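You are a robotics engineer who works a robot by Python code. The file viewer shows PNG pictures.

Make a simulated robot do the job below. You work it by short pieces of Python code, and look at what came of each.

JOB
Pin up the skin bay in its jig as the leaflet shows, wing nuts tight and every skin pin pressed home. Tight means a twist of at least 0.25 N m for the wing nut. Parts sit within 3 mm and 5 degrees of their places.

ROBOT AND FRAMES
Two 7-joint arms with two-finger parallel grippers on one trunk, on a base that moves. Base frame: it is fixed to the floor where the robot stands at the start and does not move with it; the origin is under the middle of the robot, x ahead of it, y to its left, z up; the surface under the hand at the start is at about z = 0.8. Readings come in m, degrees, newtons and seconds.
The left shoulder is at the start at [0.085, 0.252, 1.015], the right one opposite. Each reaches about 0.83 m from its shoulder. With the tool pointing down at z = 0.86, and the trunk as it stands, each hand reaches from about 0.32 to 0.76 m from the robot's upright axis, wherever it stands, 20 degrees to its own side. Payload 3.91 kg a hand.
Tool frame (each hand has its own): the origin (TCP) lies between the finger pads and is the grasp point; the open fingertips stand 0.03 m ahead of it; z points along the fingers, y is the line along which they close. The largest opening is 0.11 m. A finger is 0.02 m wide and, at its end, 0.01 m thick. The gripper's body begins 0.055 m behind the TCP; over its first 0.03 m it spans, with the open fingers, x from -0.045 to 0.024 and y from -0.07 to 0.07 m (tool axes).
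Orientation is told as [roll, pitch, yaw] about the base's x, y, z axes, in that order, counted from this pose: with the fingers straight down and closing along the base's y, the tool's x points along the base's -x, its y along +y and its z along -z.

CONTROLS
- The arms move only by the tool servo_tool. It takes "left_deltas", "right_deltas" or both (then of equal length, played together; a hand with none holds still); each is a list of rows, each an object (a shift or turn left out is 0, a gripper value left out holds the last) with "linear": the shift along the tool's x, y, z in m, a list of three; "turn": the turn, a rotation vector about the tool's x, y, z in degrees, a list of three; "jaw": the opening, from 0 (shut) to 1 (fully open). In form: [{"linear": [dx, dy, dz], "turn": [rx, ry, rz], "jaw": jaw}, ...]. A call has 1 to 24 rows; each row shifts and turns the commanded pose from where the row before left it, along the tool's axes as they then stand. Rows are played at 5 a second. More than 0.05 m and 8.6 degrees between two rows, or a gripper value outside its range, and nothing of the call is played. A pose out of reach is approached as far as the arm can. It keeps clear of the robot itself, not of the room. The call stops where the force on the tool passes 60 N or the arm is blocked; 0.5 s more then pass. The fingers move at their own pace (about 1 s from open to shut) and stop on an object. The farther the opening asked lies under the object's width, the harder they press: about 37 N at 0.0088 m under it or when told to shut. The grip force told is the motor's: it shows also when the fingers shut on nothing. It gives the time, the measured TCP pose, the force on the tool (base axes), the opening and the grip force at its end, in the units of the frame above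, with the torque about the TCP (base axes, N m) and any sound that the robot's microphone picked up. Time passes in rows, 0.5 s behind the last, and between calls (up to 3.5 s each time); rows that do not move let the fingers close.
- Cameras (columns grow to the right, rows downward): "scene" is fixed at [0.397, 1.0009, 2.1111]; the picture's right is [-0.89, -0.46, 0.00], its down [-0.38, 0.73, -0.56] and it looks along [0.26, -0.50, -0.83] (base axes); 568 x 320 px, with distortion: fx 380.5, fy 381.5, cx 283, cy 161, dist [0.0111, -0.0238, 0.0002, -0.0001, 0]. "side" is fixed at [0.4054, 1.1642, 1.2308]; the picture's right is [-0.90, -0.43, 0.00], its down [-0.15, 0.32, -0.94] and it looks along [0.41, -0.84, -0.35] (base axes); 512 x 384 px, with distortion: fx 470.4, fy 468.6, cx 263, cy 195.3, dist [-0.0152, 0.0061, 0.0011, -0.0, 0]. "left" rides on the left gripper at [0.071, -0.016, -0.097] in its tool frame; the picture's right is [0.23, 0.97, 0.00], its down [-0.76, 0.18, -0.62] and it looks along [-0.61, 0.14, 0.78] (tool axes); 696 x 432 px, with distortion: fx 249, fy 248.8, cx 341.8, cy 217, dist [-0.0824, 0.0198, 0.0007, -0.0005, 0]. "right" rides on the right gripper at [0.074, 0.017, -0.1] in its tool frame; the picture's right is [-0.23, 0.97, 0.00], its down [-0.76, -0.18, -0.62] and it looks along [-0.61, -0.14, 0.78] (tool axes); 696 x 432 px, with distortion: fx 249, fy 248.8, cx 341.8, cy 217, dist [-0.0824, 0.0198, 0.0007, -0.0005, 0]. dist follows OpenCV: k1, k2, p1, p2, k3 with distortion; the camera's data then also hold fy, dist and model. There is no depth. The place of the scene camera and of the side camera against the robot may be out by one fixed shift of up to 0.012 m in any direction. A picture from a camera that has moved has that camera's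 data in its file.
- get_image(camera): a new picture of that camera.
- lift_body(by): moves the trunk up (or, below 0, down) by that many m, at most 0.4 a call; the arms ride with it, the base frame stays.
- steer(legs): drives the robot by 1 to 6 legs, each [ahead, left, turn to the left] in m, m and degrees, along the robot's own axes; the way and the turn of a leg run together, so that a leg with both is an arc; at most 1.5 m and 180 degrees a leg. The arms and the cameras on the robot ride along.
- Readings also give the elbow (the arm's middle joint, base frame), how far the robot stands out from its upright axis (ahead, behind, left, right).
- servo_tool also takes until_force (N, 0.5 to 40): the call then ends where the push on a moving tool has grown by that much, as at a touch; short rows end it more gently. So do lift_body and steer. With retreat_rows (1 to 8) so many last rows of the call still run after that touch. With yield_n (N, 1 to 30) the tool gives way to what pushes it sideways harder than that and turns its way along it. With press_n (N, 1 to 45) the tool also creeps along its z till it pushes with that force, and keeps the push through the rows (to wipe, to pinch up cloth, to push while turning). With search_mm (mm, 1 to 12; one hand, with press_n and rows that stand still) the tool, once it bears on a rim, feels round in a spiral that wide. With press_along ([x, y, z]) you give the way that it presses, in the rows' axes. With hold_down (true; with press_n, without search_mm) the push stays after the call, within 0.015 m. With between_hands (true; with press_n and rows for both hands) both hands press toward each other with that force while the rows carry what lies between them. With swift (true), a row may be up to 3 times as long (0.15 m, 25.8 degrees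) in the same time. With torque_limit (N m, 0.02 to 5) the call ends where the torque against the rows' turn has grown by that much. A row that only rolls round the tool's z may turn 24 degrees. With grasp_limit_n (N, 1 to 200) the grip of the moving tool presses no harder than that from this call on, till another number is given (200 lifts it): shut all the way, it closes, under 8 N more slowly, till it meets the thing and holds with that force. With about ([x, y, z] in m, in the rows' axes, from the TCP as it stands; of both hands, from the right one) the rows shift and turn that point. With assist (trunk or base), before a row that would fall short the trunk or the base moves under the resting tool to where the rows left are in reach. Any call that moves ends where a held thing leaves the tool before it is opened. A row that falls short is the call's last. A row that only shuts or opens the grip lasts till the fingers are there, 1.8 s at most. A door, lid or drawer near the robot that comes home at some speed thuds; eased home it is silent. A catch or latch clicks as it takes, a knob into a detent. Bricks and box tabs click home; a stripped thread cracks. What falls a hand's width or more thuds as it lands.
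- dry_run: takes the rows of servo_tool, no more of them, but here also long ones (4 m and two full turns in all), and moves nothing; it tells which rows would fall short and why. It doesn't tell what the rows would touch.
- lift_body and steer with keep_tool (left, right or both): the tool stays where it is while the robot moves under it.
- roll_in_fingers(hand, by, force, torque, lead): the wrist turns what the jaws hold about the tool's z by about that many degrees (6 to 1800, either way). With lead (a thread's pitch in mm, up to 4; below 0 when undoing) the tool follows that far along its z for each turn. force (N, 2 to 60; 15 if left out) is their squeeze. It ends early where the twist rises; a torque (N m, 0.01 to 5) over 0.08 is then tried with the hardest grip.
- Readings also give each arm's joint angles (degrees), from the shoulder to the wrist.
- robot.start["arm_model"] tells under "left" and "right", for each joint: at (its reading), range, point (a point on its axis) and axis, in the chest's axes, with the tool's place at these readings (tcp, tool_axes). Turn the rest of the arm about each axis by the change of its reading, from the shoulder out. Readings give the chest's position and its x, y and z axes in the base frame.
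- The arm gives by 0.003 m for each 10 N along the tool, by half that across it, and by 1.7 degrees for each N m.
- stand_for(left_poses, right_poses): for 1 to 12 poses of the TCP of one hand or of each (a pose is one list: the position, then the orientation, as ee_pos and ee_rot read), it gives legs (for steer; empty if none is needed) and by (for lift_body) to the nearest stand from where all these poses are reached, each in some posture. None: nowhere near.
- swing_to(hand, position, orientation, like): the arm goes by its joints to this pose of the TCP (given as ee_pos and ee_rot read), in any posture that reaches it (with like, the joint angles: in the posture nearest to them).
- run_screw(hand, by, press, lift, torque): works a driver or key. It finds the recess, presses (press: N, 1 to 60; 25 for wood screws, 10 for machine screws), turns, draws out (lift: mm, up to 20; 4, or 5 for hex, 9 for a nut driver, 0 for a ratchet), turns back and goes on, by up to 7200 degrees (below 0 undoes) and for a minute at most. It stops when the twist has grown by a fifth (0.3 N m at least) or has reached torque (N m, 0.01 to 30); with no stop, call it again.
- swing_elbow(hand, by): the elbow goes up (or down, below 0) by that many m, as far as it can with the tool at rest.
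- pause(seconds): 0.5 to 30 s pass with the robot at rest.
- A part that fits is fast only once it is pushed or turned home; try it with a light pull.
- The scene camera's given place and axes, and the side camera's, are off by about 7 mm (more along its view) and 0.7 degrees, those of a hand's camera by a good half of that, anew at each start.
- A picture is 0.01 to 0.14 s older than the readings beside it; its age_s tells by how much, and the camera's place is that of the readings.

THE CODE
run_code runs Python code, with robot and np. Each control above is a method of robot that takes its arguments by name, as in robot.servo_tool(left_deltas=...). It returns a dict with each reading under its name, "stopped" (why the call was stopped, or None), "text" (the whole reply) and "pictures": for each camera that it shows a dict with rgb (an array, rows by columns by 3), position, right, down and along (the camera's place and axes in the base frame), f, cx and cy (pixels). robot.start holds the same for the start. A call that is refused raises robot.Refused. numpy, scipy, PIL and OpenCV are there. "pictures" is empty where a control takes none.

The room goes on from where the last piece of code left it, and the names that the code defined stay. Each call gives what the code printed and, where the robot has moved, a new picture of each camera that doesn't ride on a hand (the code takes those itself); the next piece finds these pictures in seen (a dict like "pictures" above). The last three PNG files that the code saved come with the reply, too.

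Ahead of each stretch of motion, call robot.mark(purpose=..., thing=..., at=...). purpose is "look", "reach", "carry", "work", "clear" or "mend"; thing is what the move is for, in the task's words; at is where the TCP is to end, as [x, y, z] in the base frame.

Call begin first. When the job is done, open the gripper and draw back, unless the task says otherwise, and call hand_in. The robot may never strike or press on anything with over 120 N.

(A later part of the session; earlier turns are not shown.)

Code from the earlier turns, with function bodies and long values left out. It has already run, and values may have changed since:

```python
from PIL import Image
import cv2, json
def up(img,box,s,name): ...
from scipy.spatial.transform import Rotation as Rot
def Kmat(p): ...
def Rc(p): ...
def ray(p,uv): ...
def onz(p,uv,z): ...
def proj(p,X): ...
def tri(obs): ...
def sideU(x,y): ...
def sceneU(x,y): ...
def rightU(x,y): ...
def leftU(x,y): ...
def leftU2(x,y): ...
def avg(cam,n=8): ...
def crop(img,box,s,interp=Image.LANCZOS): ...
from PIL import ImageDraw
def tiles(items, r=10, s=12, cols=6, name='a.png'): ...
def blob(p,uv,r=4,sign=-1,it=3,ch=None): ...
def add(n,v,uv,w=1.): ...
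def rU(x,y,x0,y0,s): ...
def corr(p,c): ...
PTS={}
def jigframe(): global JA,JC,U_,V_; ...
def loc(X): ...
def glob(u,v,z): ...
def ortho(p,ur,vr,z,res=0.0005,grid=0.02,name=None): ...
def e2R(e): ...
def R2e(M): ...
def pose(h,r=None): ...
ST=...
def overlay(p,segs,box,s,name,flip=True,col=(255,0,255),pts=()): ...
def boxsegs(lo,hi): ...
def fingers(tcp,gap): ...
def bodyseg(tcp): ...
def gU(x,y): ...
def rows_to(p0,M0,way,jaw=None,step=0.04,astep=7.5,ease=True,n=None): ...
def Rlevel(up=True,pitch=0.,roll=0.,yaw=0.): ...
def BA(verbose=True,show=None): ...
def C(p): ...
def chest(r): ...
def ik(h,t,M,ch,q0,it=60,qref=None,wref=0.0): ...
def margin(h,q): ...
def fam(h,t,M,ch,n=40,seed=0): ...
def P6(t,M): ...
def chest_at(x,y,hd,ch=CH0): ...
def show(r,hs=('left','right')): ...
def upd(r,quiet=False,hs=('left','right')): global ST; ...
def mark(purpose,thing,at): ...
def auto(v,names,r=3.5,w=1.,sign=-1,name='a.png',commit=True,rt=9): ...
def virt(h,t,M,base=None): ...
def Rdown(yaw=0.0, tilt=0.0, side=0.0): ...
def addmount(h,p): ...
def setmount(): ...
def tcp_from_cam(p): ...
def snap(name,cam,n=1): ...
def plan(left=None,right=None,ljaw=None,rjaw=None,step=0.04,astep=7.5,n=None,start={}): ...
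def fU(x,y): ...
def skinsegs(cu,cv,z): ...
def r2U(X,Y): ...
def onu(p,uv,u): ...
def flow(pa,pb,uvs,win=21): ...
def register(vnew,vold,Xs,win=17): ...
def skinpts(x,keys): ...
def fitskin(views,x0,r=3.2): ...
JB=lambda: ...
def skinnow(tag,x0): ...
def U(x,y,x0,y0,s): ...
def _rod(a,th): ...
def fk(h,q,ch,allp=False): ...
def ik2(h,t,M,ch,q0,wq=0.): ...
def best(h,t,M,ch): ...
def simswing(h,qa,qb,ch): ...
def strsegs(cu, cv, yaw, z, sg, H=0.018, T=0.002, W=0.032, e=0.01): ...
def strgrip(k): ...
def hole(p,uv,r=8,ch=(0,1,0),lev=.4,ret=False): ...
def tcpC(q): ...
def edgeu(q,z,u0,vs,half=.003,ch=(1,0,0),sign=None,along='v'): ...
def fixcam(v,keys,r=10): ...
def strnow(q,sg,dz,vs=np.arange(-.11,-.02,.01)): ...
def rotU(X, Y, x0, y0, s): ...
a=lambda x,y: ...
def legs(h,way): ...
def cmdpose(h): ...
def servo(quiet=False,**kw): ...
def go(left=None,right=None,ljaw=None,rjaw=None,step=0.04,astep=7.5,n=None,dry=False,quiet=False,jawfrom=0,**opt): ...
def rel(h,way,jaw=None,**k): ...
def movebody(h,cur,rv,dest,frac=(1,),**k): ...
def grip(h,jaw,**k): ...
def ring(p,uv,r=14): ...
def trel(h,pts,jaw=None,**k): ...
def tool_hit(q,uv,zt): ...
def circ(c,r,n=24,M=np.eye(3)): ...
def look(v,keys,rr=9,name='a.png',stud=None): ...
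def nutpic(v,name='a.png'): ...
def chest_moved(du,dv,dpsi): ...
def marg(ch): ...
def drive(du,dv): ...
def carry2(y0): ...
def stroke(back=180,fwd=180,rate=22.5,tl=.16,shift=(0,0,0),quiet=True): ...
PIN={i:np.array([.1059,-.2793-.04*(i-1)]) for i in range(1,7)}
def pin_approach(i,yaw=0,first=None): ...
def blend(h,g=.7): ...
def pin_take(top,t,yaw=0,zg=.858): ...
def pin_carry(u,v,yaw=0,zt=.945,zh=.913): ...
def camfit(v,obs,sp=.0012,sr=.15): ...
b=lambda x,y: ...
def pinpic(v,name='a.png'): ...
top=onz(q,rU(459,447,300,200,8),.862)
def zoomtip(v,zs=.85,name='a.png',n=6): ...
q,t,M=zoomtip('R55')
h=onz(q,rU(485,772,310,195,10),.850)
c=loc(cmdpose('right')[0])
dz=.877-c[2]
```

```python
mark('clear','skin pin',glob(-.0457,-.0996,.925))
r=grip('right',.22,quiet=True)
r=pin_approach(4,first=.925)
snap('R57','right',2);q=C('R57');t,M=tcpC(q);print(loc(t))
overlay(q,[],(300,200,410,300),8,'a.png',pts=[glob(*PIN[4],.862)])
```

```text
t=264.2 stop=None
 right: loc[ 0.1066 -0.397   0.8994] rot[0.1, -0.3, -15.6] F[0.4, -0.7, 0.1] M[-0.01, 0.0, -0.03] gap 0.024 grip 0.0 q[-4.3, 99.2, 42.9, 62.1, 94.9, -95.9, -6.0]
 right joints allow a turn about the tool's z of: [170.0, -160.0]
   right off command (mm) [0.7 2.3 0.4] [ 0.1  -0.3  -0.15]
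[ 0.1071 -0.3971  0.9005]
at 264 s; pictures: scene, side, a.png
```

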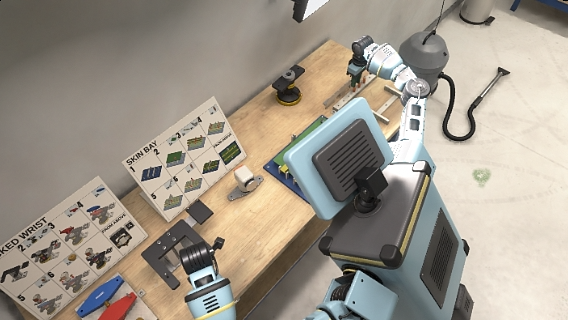

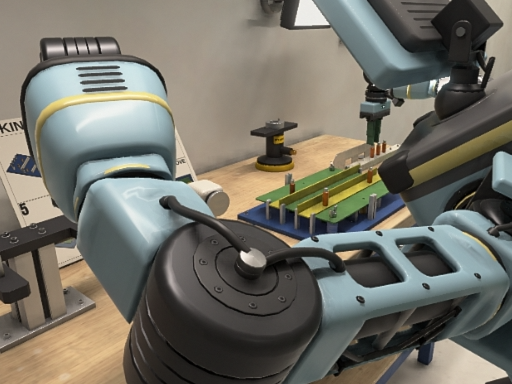

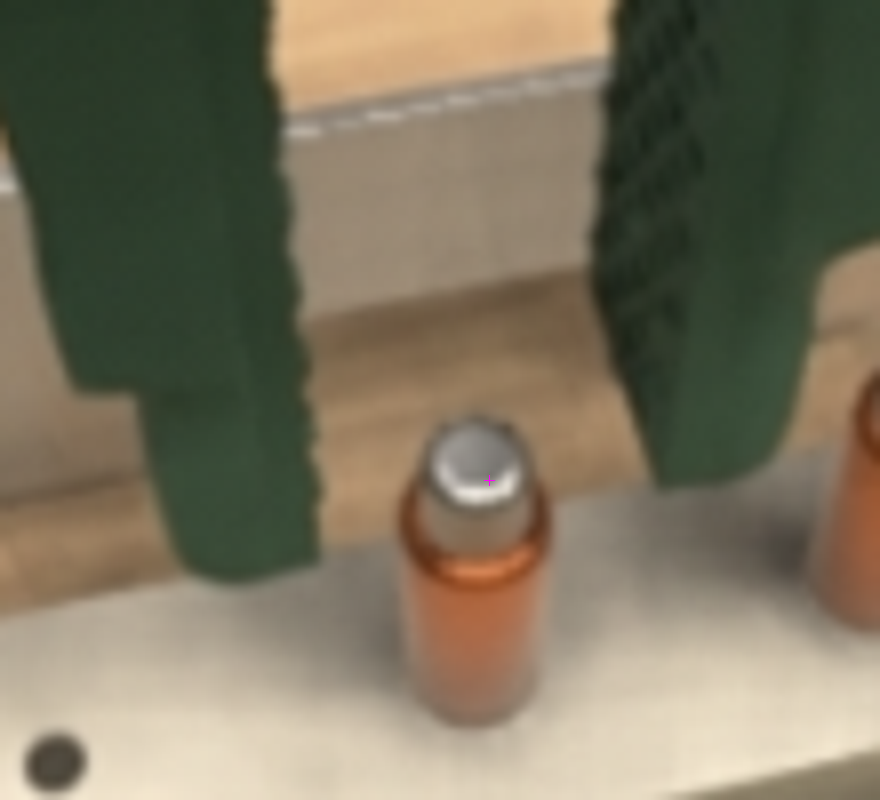

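```python
top=onz(q,rU(475,465,300,200,8),.862);print(loc(top))
t_=t.copy();t_[2]=.8995
r=pin_take(top,t_)
q=C('Rg');overlay(dict(q,rgb=(255*(q['rgb']/255.)**.7).astype(np.uint8)),[],(310,195,410,305),6,'b.png')
if abs(ST['right_finger_gap']-.0116)<.0008:
    mark('carry','skin pin',glob(.046,-.0993,.886))
    r=trel('right',[(0,0,-.024)],step=.012,until_force=12)
    if not r['stopped']:
        r=pin_carry(.0457,-.0995,zt=.95,zh=.912)
        q,t,M=zoomtip('R58')
```

```text
[ 0.1075 -0.3985  0.862 ]
t=266.4 stop=None
 right: loc[ 0.1068 -0.3991  0.8573] rot[0.0, -0.4, -15.5] F[0.7, -0.1, 0.2] M[0.05, -0.02, -0.02] gap 0.0119 grip 36.4 q[-7.9, 97.9, 40.7, 63.4, 96.4, -89.8, -5.7]
 right joints allow a turn about the tool's z of: [170.0, -160.0]
   right off command (mm) [ 0.6  1.6 -0.2] [-0.   -0.4  -0.05]
t=267.9 stop=None
 right: loc[ 0.1067 -0.3996  0.8824] rot[0.0, -0.4, -15.5] F[-0.4, 0.0, -0.7] M[0.02, 0.03, 0.03] gap 0.0119 grip 37.1 q[-5.3, 98.3, 42.9, 62.6, 94.8, -94.2, -6.0]
 right joints allow a turn about the tool's z of: [170.0, -160.0]
   right off command (mm) [0.5 1.  0.9] [-0.   -0.4  -0.05]
t=270.9 stop=None
 right: loc[ 0.0457 -0.0988  0.9121] rot[0.0, -0.4, -15.6] F[0.0, -0.5, 0.5] M[-0.01, 0.02, -0.03] gap 0.0119 grip 37.0 q[-3.0, 107.0, 45.2, 113.6, 104.3, -89.8, 50.6]
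 right joints allow a turn about the tool's z of: [120.0, -220.0]
   right off command (mm) [0.  0.7 0.1] [-0.   -0.4  -0.15]
tcp [ 0.0459 -0.0975  0.9129]
at 271 s; pictures: scene, side, b.png, a.png
```

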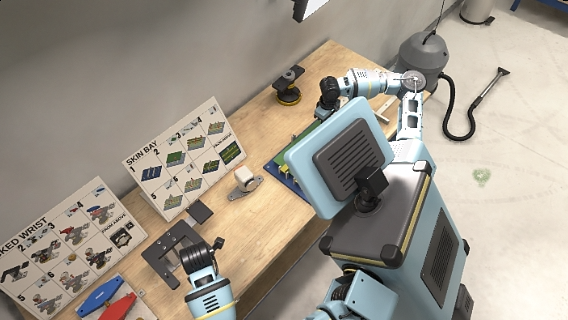

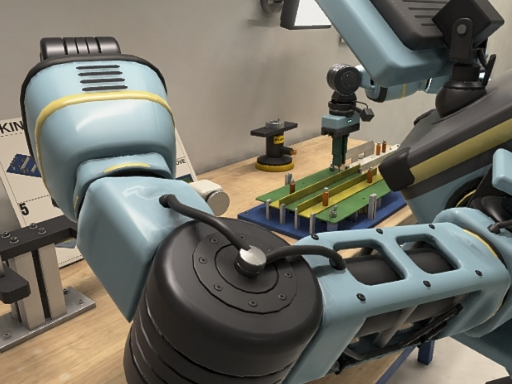

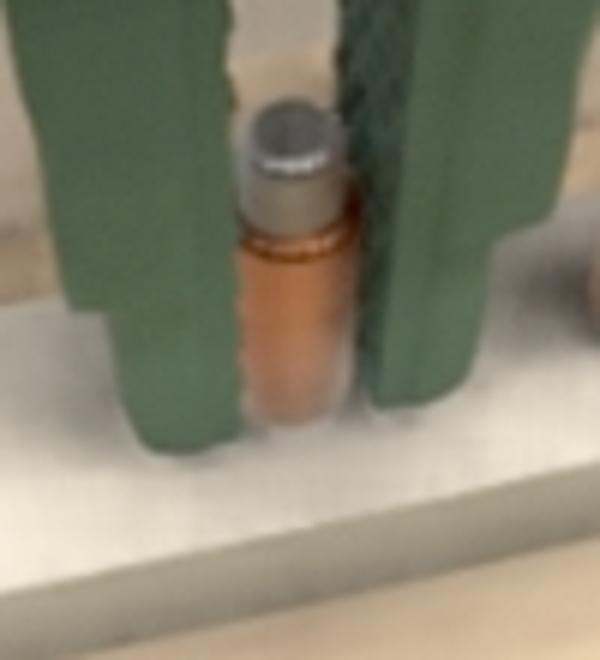

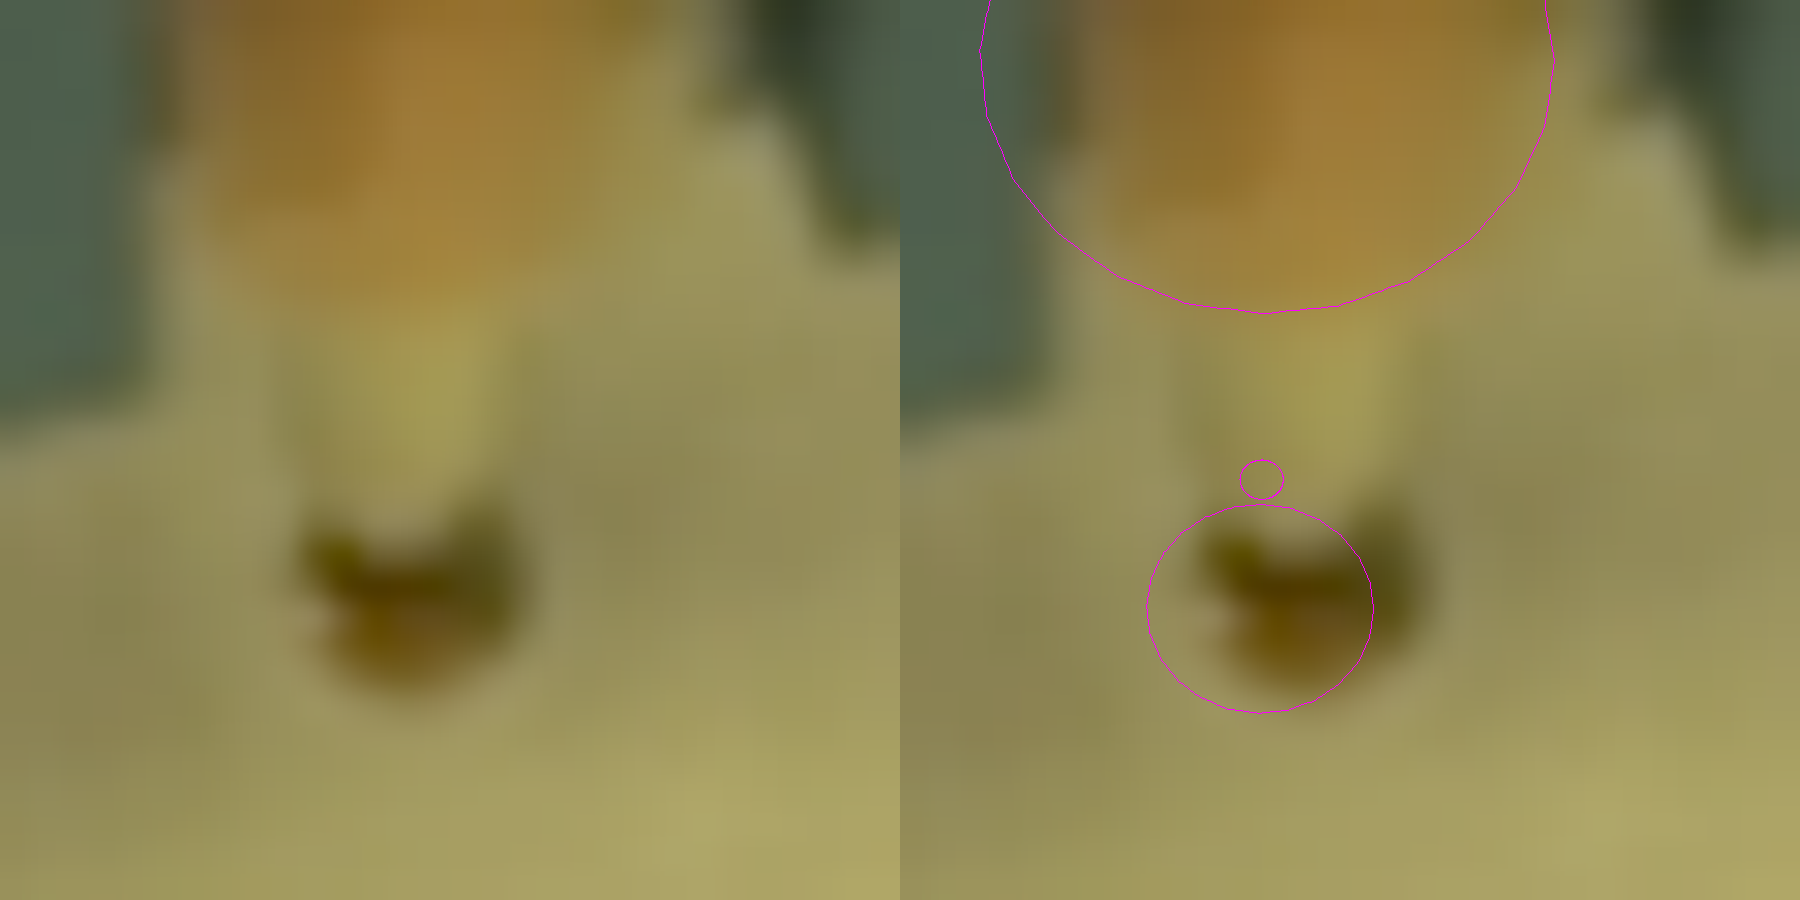

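```python
mark('work','skin pin',glob(.046,-.0993,.886))
c=loc(cmdpose('right')[0]);dz=.877-c[2]
r=rel('right',[(.0003,-.0001,-.002),(.0003,-.0001,dz)],step=.002,until_force=15)
pinpic('R59')
```

```text
t=275.3 stop=stopped in row 20 (right hand): the force on the tool changed by as much as was asked; the commanded pose now lies on the row's line, as far along as the tool got
 right: loc[ 0.0461 -0.0995  0.8852] rot[0.0, -0.4, -15.5] F[1.2, 0.6, 0.9] M[0.01, -0.03, 0.02] gap 0.0119 grip 37.3 q[-4.9, 106.6, 43.1, 114.4, 102.0, -86.4, 50.7]
 right joints allow a turn about the tool's z of: [120.0, -220.0]
 heard: snap
 stopped in row 20 (right hand): the force on the tool changed by as much as was asked; the commanded pose now lies on the row's line, as far along as the tool got
cam tcp [ 0.0469 -0.0992  0.8861]
at 275 s; pictures: scene, side, a.png
```

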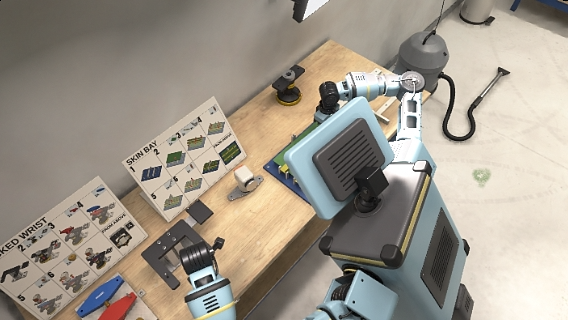

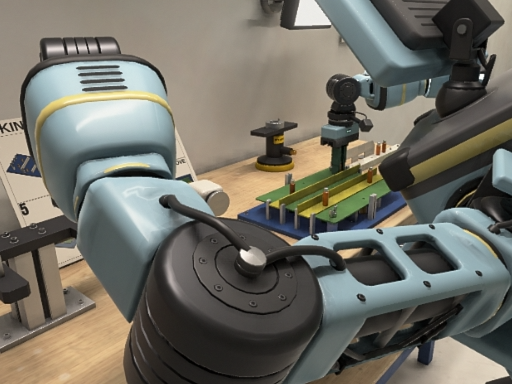

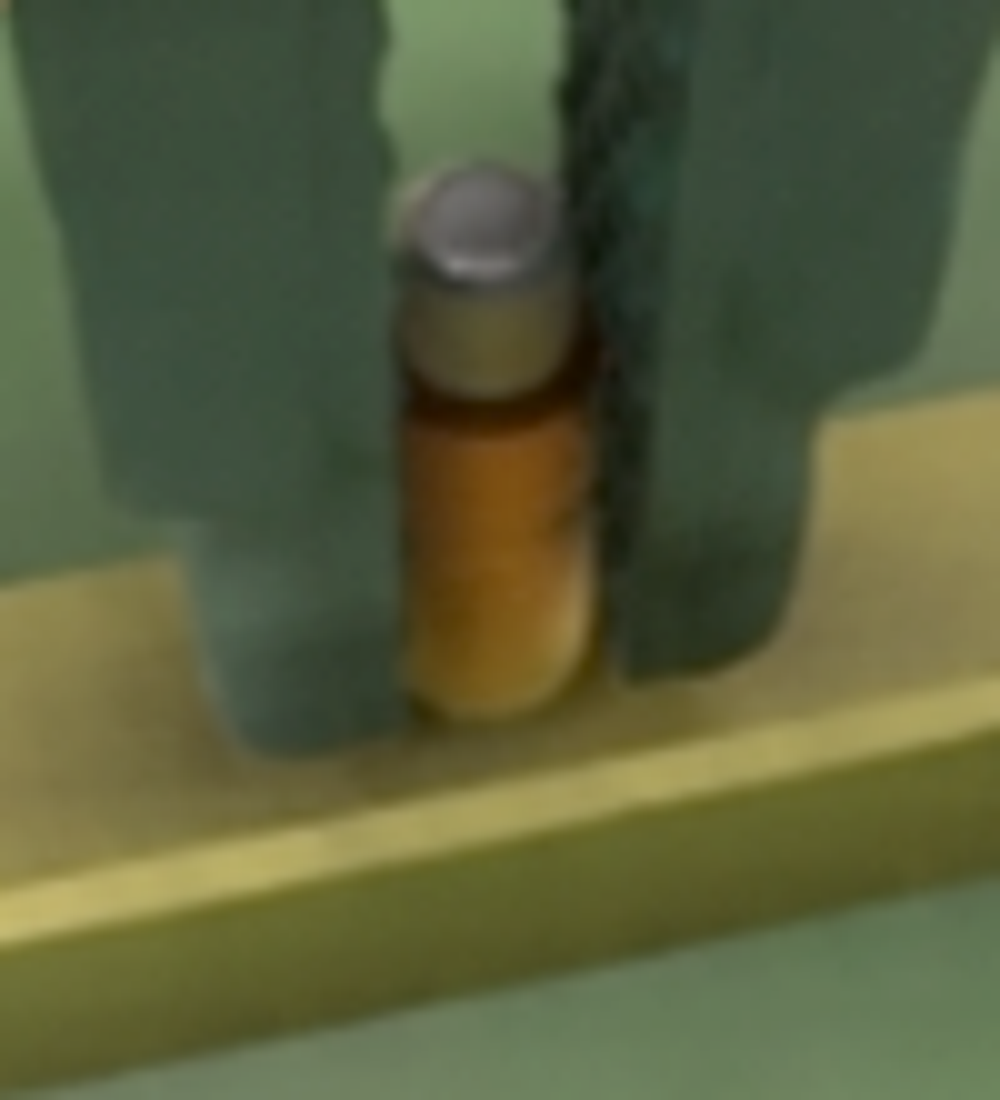

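```python
def vplane(p,vr,zr,u,res=.0004,grid=.01,name=None):
    zs=np.arange(zr[1],zr[0],-res);vs=np.arange(vr[1],vr[0],-res)
    ZZ,VV=np.meshgrid(zs,vs,indexing='ij')
    X=JC[None,:]+u*U_+VV.reshape(-1,1)*V_;X[:,2]=ZZ.ravel()
    uv=proj(p,X).astype(np.float32).reshape(len(zs),len(vs),2)
    im=Image.fromarray(cv2.remap(p['rgb'],uv[...,0],uv[...,1],cv2.INTER_CUBIC));d=ImageDraw.Draw(im)
    for z in np.arange(np.ceil(zr[0]/grid),zr[1]/grid)*grid:
        y=(zr[1]-z)/res;d.text((0,y-5),f'{z:.2f}',fill=(255,0,0))
        for v in np.arange(np.ceil(vr[0]/grid),vr[1]/grid)*grid:
            x=(vr[1]-v)/res;d.point([(x,y),(x+1,y),(x-1,y),(x,y+1),(x,y-1)],fill=(255,0,255))
    for v in np.arange(np.ceil(vr[0]/grid/2),vr[1]/grid/2)*grid*2:
        d.text(((vr[1]-v)/res-14,0),f'{v:.2f}',fill=(255,0,0))
    if name: im.save(name)
    return im
ims=[vplane(C(k),(-.52,-.21),(.785,.865),.1465,res=.00022) for k in ['R50','R54','R57','R58']]
im=Image.new('RGB',(ims[0].width,sum(i.height for i in ims)))
for j,i in enumerate(ims): im.paste(i,(0,j*i.height))
im.save('a.png')
overlay(C('R58'),[],(0,0,696,432),2,'b.png')
overlay(C('R51'),[],(30,100,150,180),9,'c.png')
```

```text
at 275 s; pictures: a.png, b.png, c.png
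```

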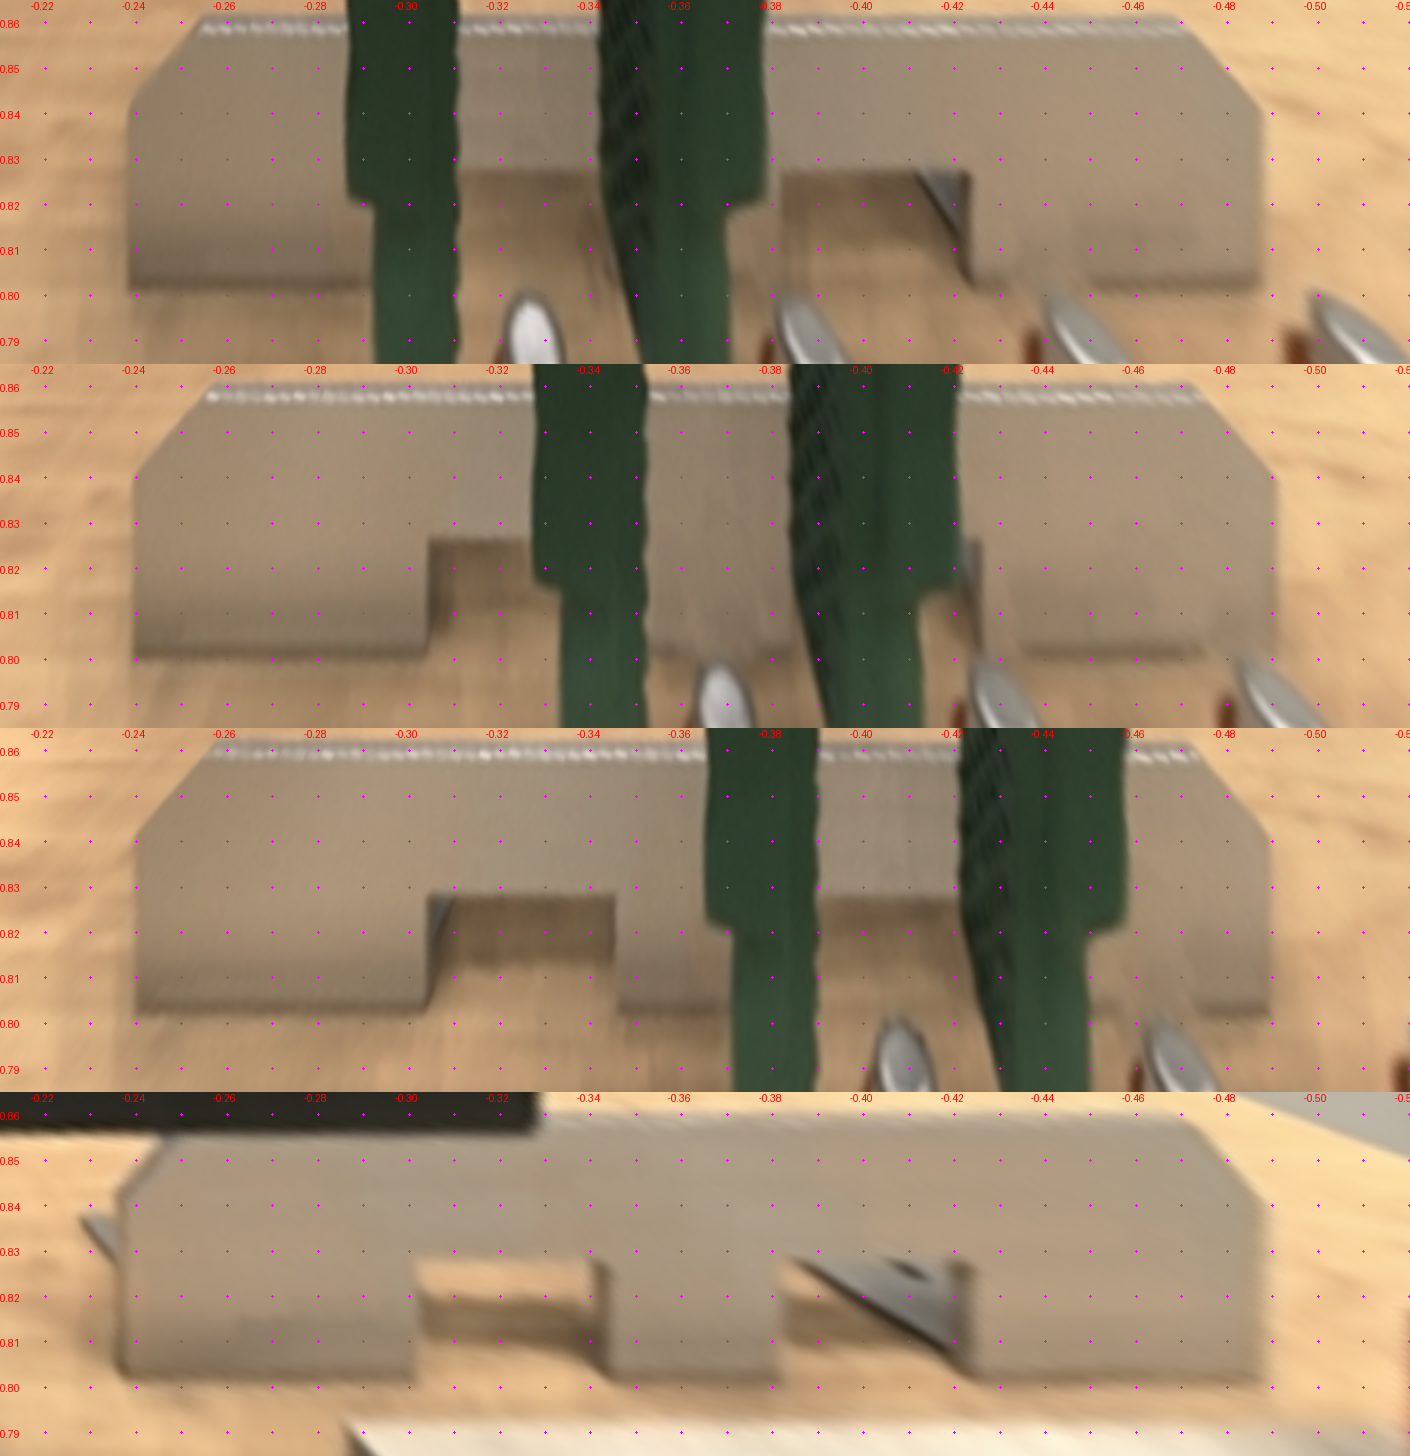

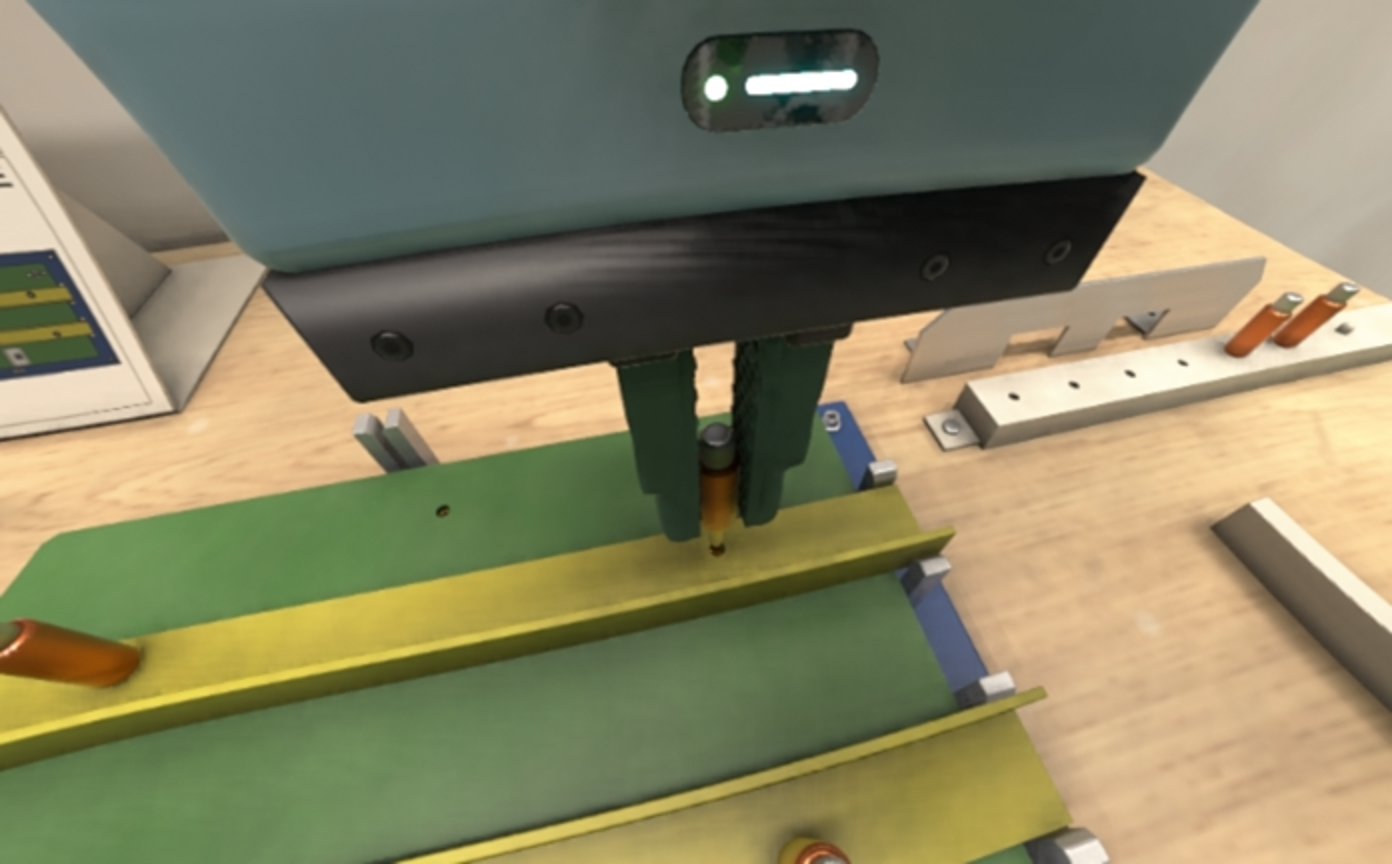

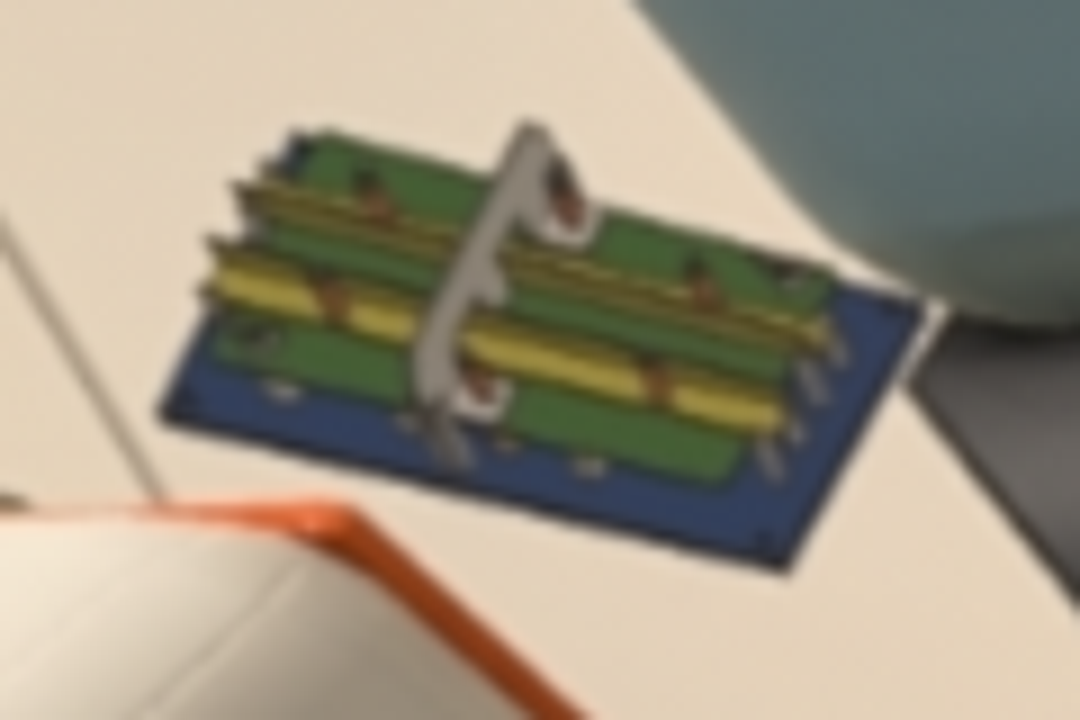

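```python
t,M=cmdpose('right');c=loc(t)
FU,FV=.149,-.380
way=[(glob(c[0],c[1],.925),M),(glob(FU,FV,.93),Rdown(90)),(glob(FU,FV,.86),Rdown(90)),(glob(FU,FV,.99),Rdown(90)),(glob(-.0155,.02,.99),Rdown(0)),(glob(-.0155,.02,.907),Rdown(0))]
print(robot.dry_run(right_deltas=legs('right',way))['text'])
for yaw in(90,-90):
  for i,u in((5,.086),(6,-.086)):
    way=[(glob(c[0],c[1],.925),M),(glob(*PIN[i],.93),Rdown(yaw)),(glob(*PIN[i],.858),Rdown(yaw)),(glob(*PIN[i],.97),Rdown(yaw)),(glob(u,0,.97),Rdown(yaw)),(glob(u,0,.88),Rdown(yaw))]
    print(yaw,i,robot.dry_run(right_deltas=legs('right',way))['text'])
```

```text
every row is in reach
90 5 every row is in reach
90 6 every row is in reach
-90 5 every row is in reach
-90 6 every row is in reach
at 275 s; pictures: scene, side
```

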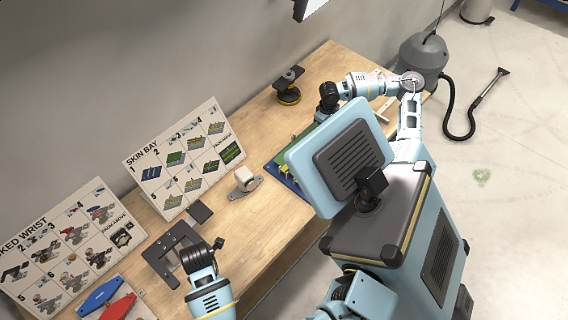

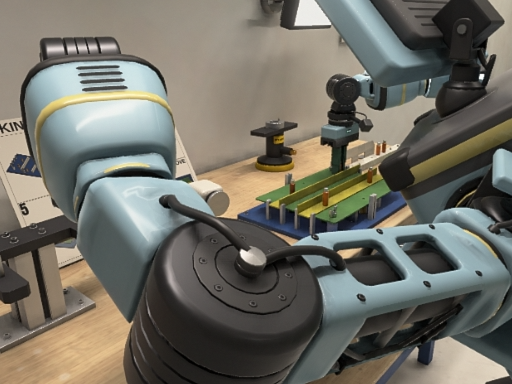

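```python
q=C('R58');t,M=tcpC(q)
def virt(X,tt,MM):  # pixel (flipped) of X if the tool stood at tt,MM
    Y=t+M@(MM.T@(X-tt));uv=proj(q,Y[None])[0];return (np.array([695,431])-uv).round(0)
for zt in(.86,.866):
  for off in(0,.01,.015,.02,.03):
    tt=glob(.149,-.3645-off,zt);MM=Rdown(90)
    print(zt,off,virt(PTS['tabR'],tt,MM),virt(PTS['tabL'],tt,MM),virt(glob(.149,-.483,.823),tt,MM))
```

```text
0.86 0 [429. 409.] [354. 182.] [431. 530.]
0.86 0.01 [422. 388.] [352. 175.] [421. 491.]
0.86 0.015 [419. 377.] [351. 172.] [416. 474.]
0.86 0.02 [416. 368.] [350. 168.] [412. 459.]
0.86 0.03 [410. 349.] [348. 162.] [404. 430.]
0.866 0 [427. 409.] [354. 187.] [427. 523.]
0.866 0.01 [420. 388.] [352. 180.] [418. 487.]
0.866 0.015 [417. 378.] [351. 176.] [413. 471.]
0.866 0.02 [414. 369.] [350. 173.] [409. 456.]
0.866 0.03 [408. 351.] [348. 166.] [402. 429.]
at 275 s; pictures: none, as the robot has not moved
```

```python
mark('clear','skin pin',glob(.046,-.0993,.925))
r=grip('right',.22,quiet=True)
FU,FV=.1485,-.372
t,M=cmdpose('right');c=loc(t);a=c[:2].copy();b=np.array([FU,FV]);f=lambda s:a+(b-a)*s
mark('reach','frame',glob(FU,FV,.861))
way=[(glob(*a,.925),M),(glob(*f(.1),.942),Rdown(8)),(glob(*f(.92),.925),Rdown(84)),(glob(*b,.899),Rdown(90))]
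r=go(right=way,step=.038,astep=8)
snap('R60','right',4);q=C('R60');t,M=tcpC(q);print(loc(t))
segs=[(glob(u,-.2575,.857),glob(u,-.4715,.857)) for u in(.147,.150)]
overlay(q,segs,(0,0,696,432),2,'a.png',pts=[PTS['tabL'],PTS['tabR']])
```

```text
t=279.2 stop=None
 right: loc[ 0.1508 -0.3704  0.8969] rot[0.2, -0.1, 74.8] F[0.5, 0.3, -0.1] M[0.0, 0.01, -0.02] gap 0.0236 grip 0.0 q[-15.1, 109.9, 41.6, 53.1, 106.2, -89.9, -97.3]
 right joints allow a turn about the tool's z of: [270.0, -70.0]
   right off command (mm) [ 2.3  1.6 -2.1] [0.1  0.2  0.25]
[ 0.1498 -0.3709  0.8987]
at 279 s; pictures: scene, side, a.png
```

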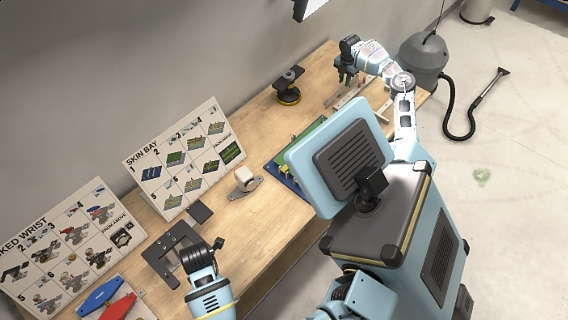

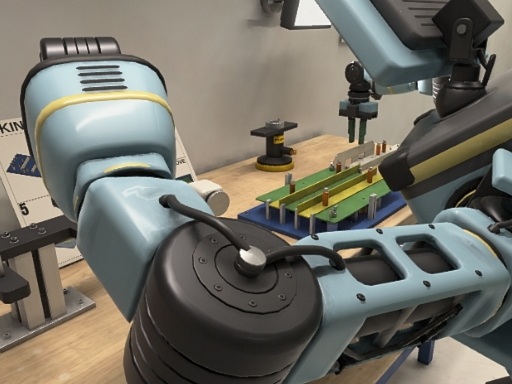

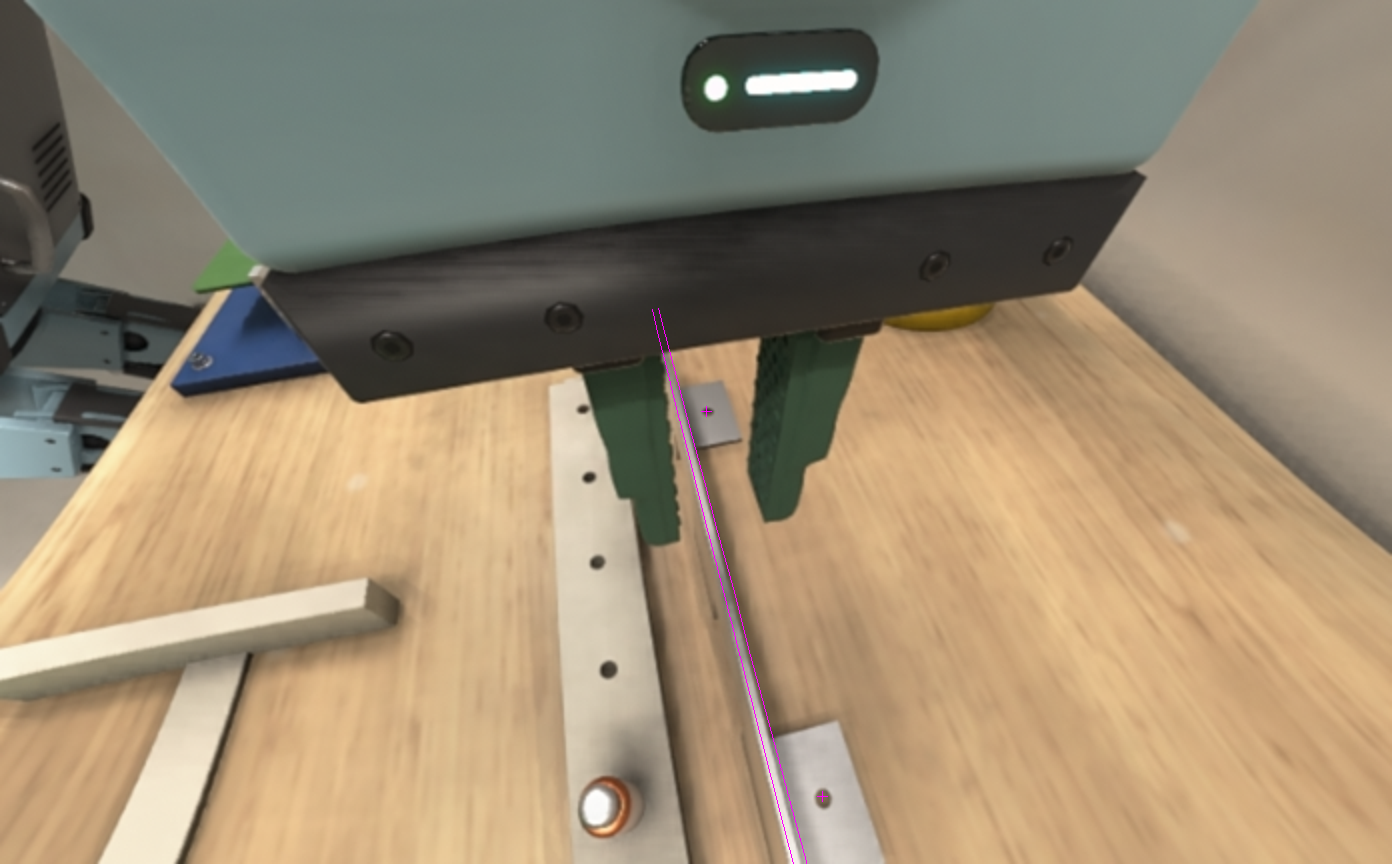

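```python
ortho(q,(.135,.18),(-.47,-.26),.857,res=.00015,grid=.01,name='a.png')
ortho(q,(.135,.19),(-.48,-.25),.803,res=.00015,grid=.01,name='b.png')
for k in('tabL','tabR'):
    uv=proj(q,PTS[k][None])[0]
    try:
        h=hole(q,uv,5,1);print(k,uv,h,loc(onz(q,h[:2] if len(h)>2 else h,.803)))
    except Exception as e: print(k,e)
```

```text
tabL matmul: Input operand 1 does not have enough dimensions (has 0, gufunc core with signature (n?,k),(k,m?)->(n?,m?) requires 1)
tabR matmul: Input operand 1 does not have enough dimensions (has 0, gufunc core with signature (n?,k),(k,m?)->(n?,m?) requires 1)
at 279 s; pictures: a.png, b.png
```

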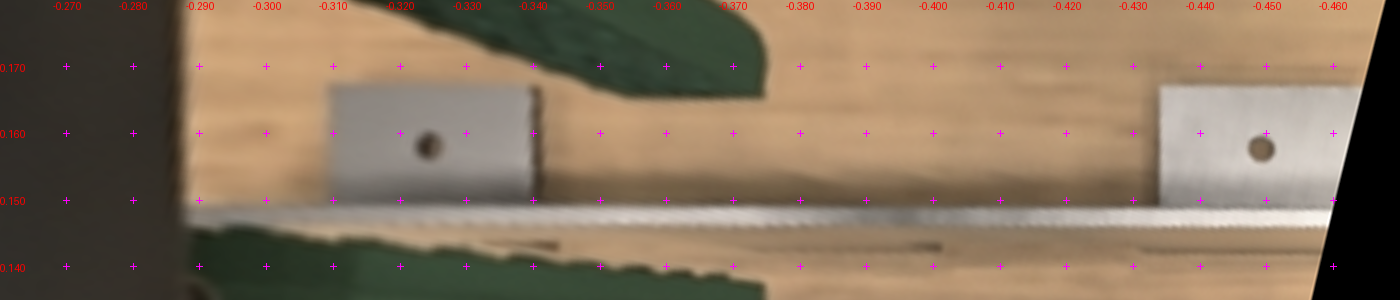

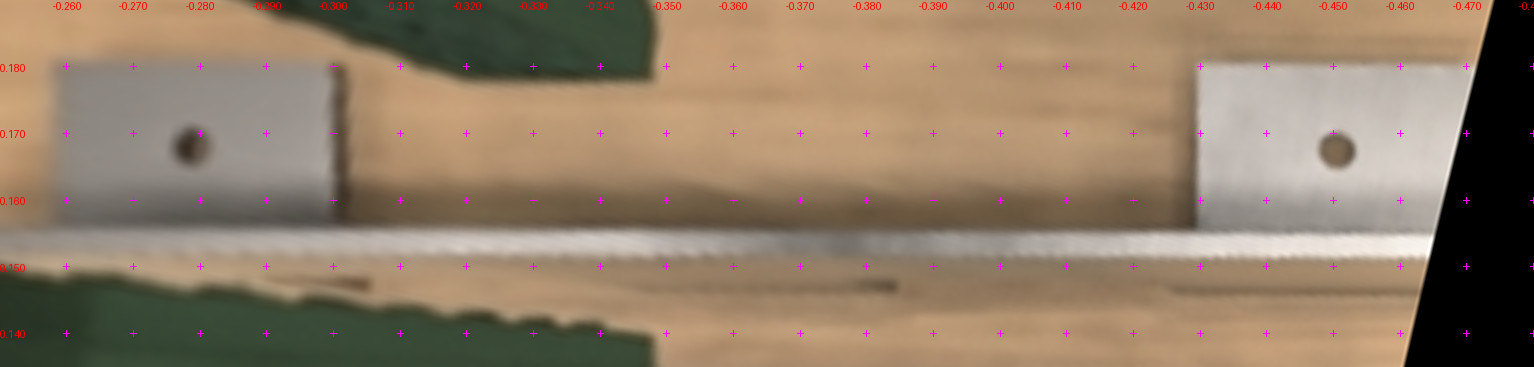

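```python
r=rel('right',[(-.0018,0,-.014),(-.0018,0,-.040)],step=.011,quiet=True)
r=grip('right',0)
snap('R61','right',4);q=C('R61');t,M=tcpC(q);print(loc(t))
overlay(q,[],(0,0,696,432),2,'a.png',pts=[PTS['tabL'],PTS['tabR']])
```

```text
t=281.3 stop=None
 right: loc[ 0.1477 -0.3707  0.859 ] rot[0.1, 0.0, 74.7] F[-0.3, -0.9, 0.5] M[-0.01, -0.07, 0.0] gap 0.0026 grip 37.1 q[-18.0, 107.8, 40.7, 56.0, 106.5, -85.1, -96.2]
 right joints allow a turn about the tool's z of: [270.0, -70.0]
   right off command (mm) [ 1.   1.3 -0. ] [-0.    0.1   0.15]
[ 0.1461 -0.3694  0.8595]
at 281 s; pictures: scene, side, a.png
```

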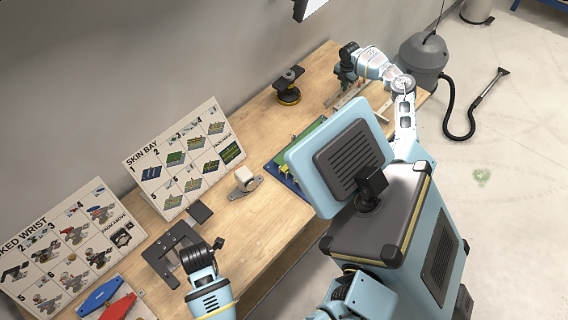

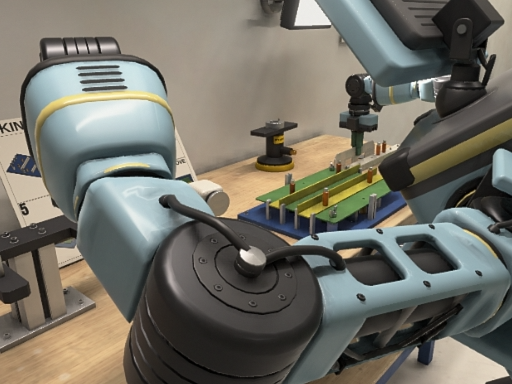

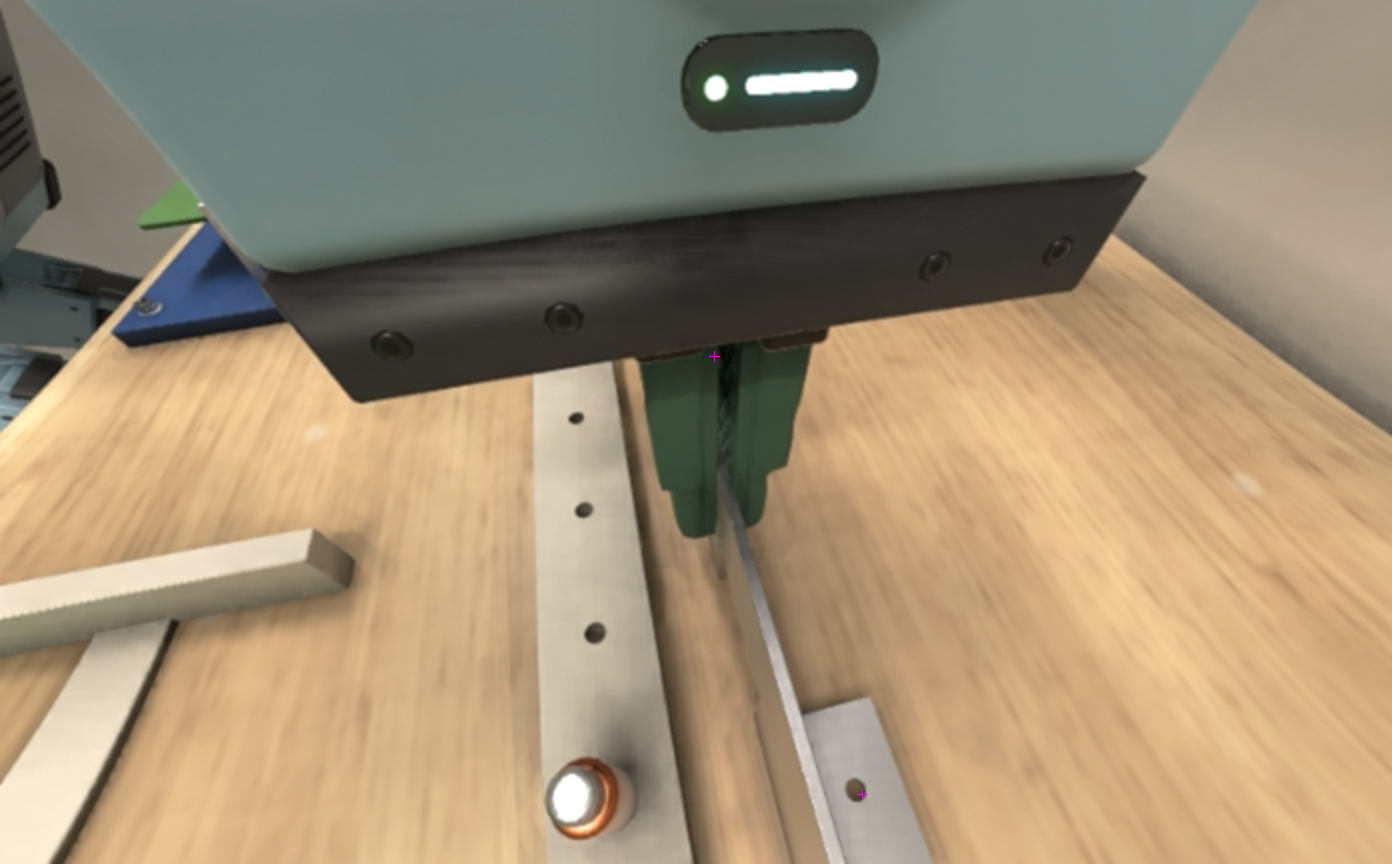

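```python
uvT=hole(q,rU(856,789,0,0,2),11);print(uvT)
zt=t[2]-.803
TH=tool_hit(q,uvT,zt);print('tab hole in tool',TH,'jig',loc(onz(q,uvT,.803)))
vs=np.array([-.39,-.40,-.41,-.42,-.43,-.44,-.45])
ortho(q,(.135,.16),(-.46,-.37),.857,res=.0001,grid=.01,name='a.png')
e1=edgeu(q,.857,.1478,vs,half=.0015,ch=(-1,0,1),sign=-1);e0=edgeu(q,.857,.1450,vs,half=.0015,ch=(-1,0,1),sign=1)
print(e0,e1)
W=np.array([M.T@(glob((a+b)/2,v,.857)-t) for a,b,v in zip(e0,e1,vs)]);print(W)
print(np.degrees(Rot.from_matrix(M@Rdown(90).T).as_rotvec()@JB()))
```

```text
(267.5459668360633, 36.299371558709794)
tab hole in tool [ 0.0793 -0.0197  0.0565] jig [ 0.1658 -0.4487  0.803 ]
[0.1449 0.1449 0.1448 0.1447 0.1447 0.1447 0.1447] [0.1468 0.1476 0.1476 0.1477 0.1478 0.1486 0.149 ]
[[ 0.0206  0.0002  0.0025]
 [ 0.0306 -0.0001  0.0025]
 [ 0.0406 -0.      0.0025]
 [ 0.0506 -0.      0.0025]
 [ 0.0606 -0.      0.0025]
 [ 0.0706 -0.0004  0.0025]
 [ 0.0806 -0.0005  0.0025]]
[0.0105 0.2438 0.1697]
at 281 s; pictures: a.png
```

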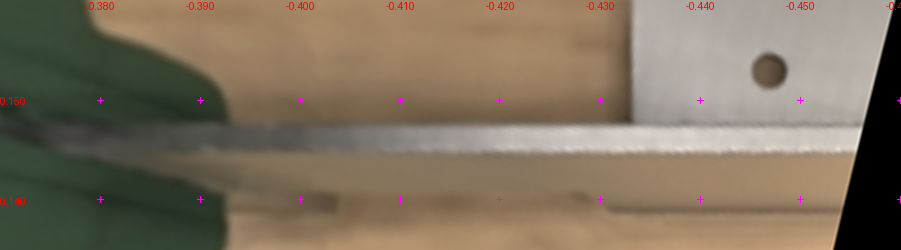

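```python
TH=np.array([.0793,-.0197,.0565])
q=C('R60');print(loc(onz(q,rU(935,329,0,0,2),.80)),loc(onz(q,rU(888,322,0,0,2),.80)))
q=C('R54');print([loc(onz(q,rU(20,178,0,0,2),z)) for z in(.88,.9,.92)],loc(onz(q,rU(320,382,0,0,2),.80)))
ortho(C('S'),(-.2,.45),(-.6,.3),.9,res=.001,grid=.05,name='a.png')
```

```text
[ 0.3224 -0.2423  0.8   ] [ 0.2962 -0.2295  0.8   ]
[array([0.4132, 0.0032, 0.88  ]), array([ 0.3497, -0.0541,  0.9   ]), array([ 0.2861, -0.1114,  0.92  ])] [ 0.2751 -0.1612  0.8   ]
at 281 s; pictures: a.png
```

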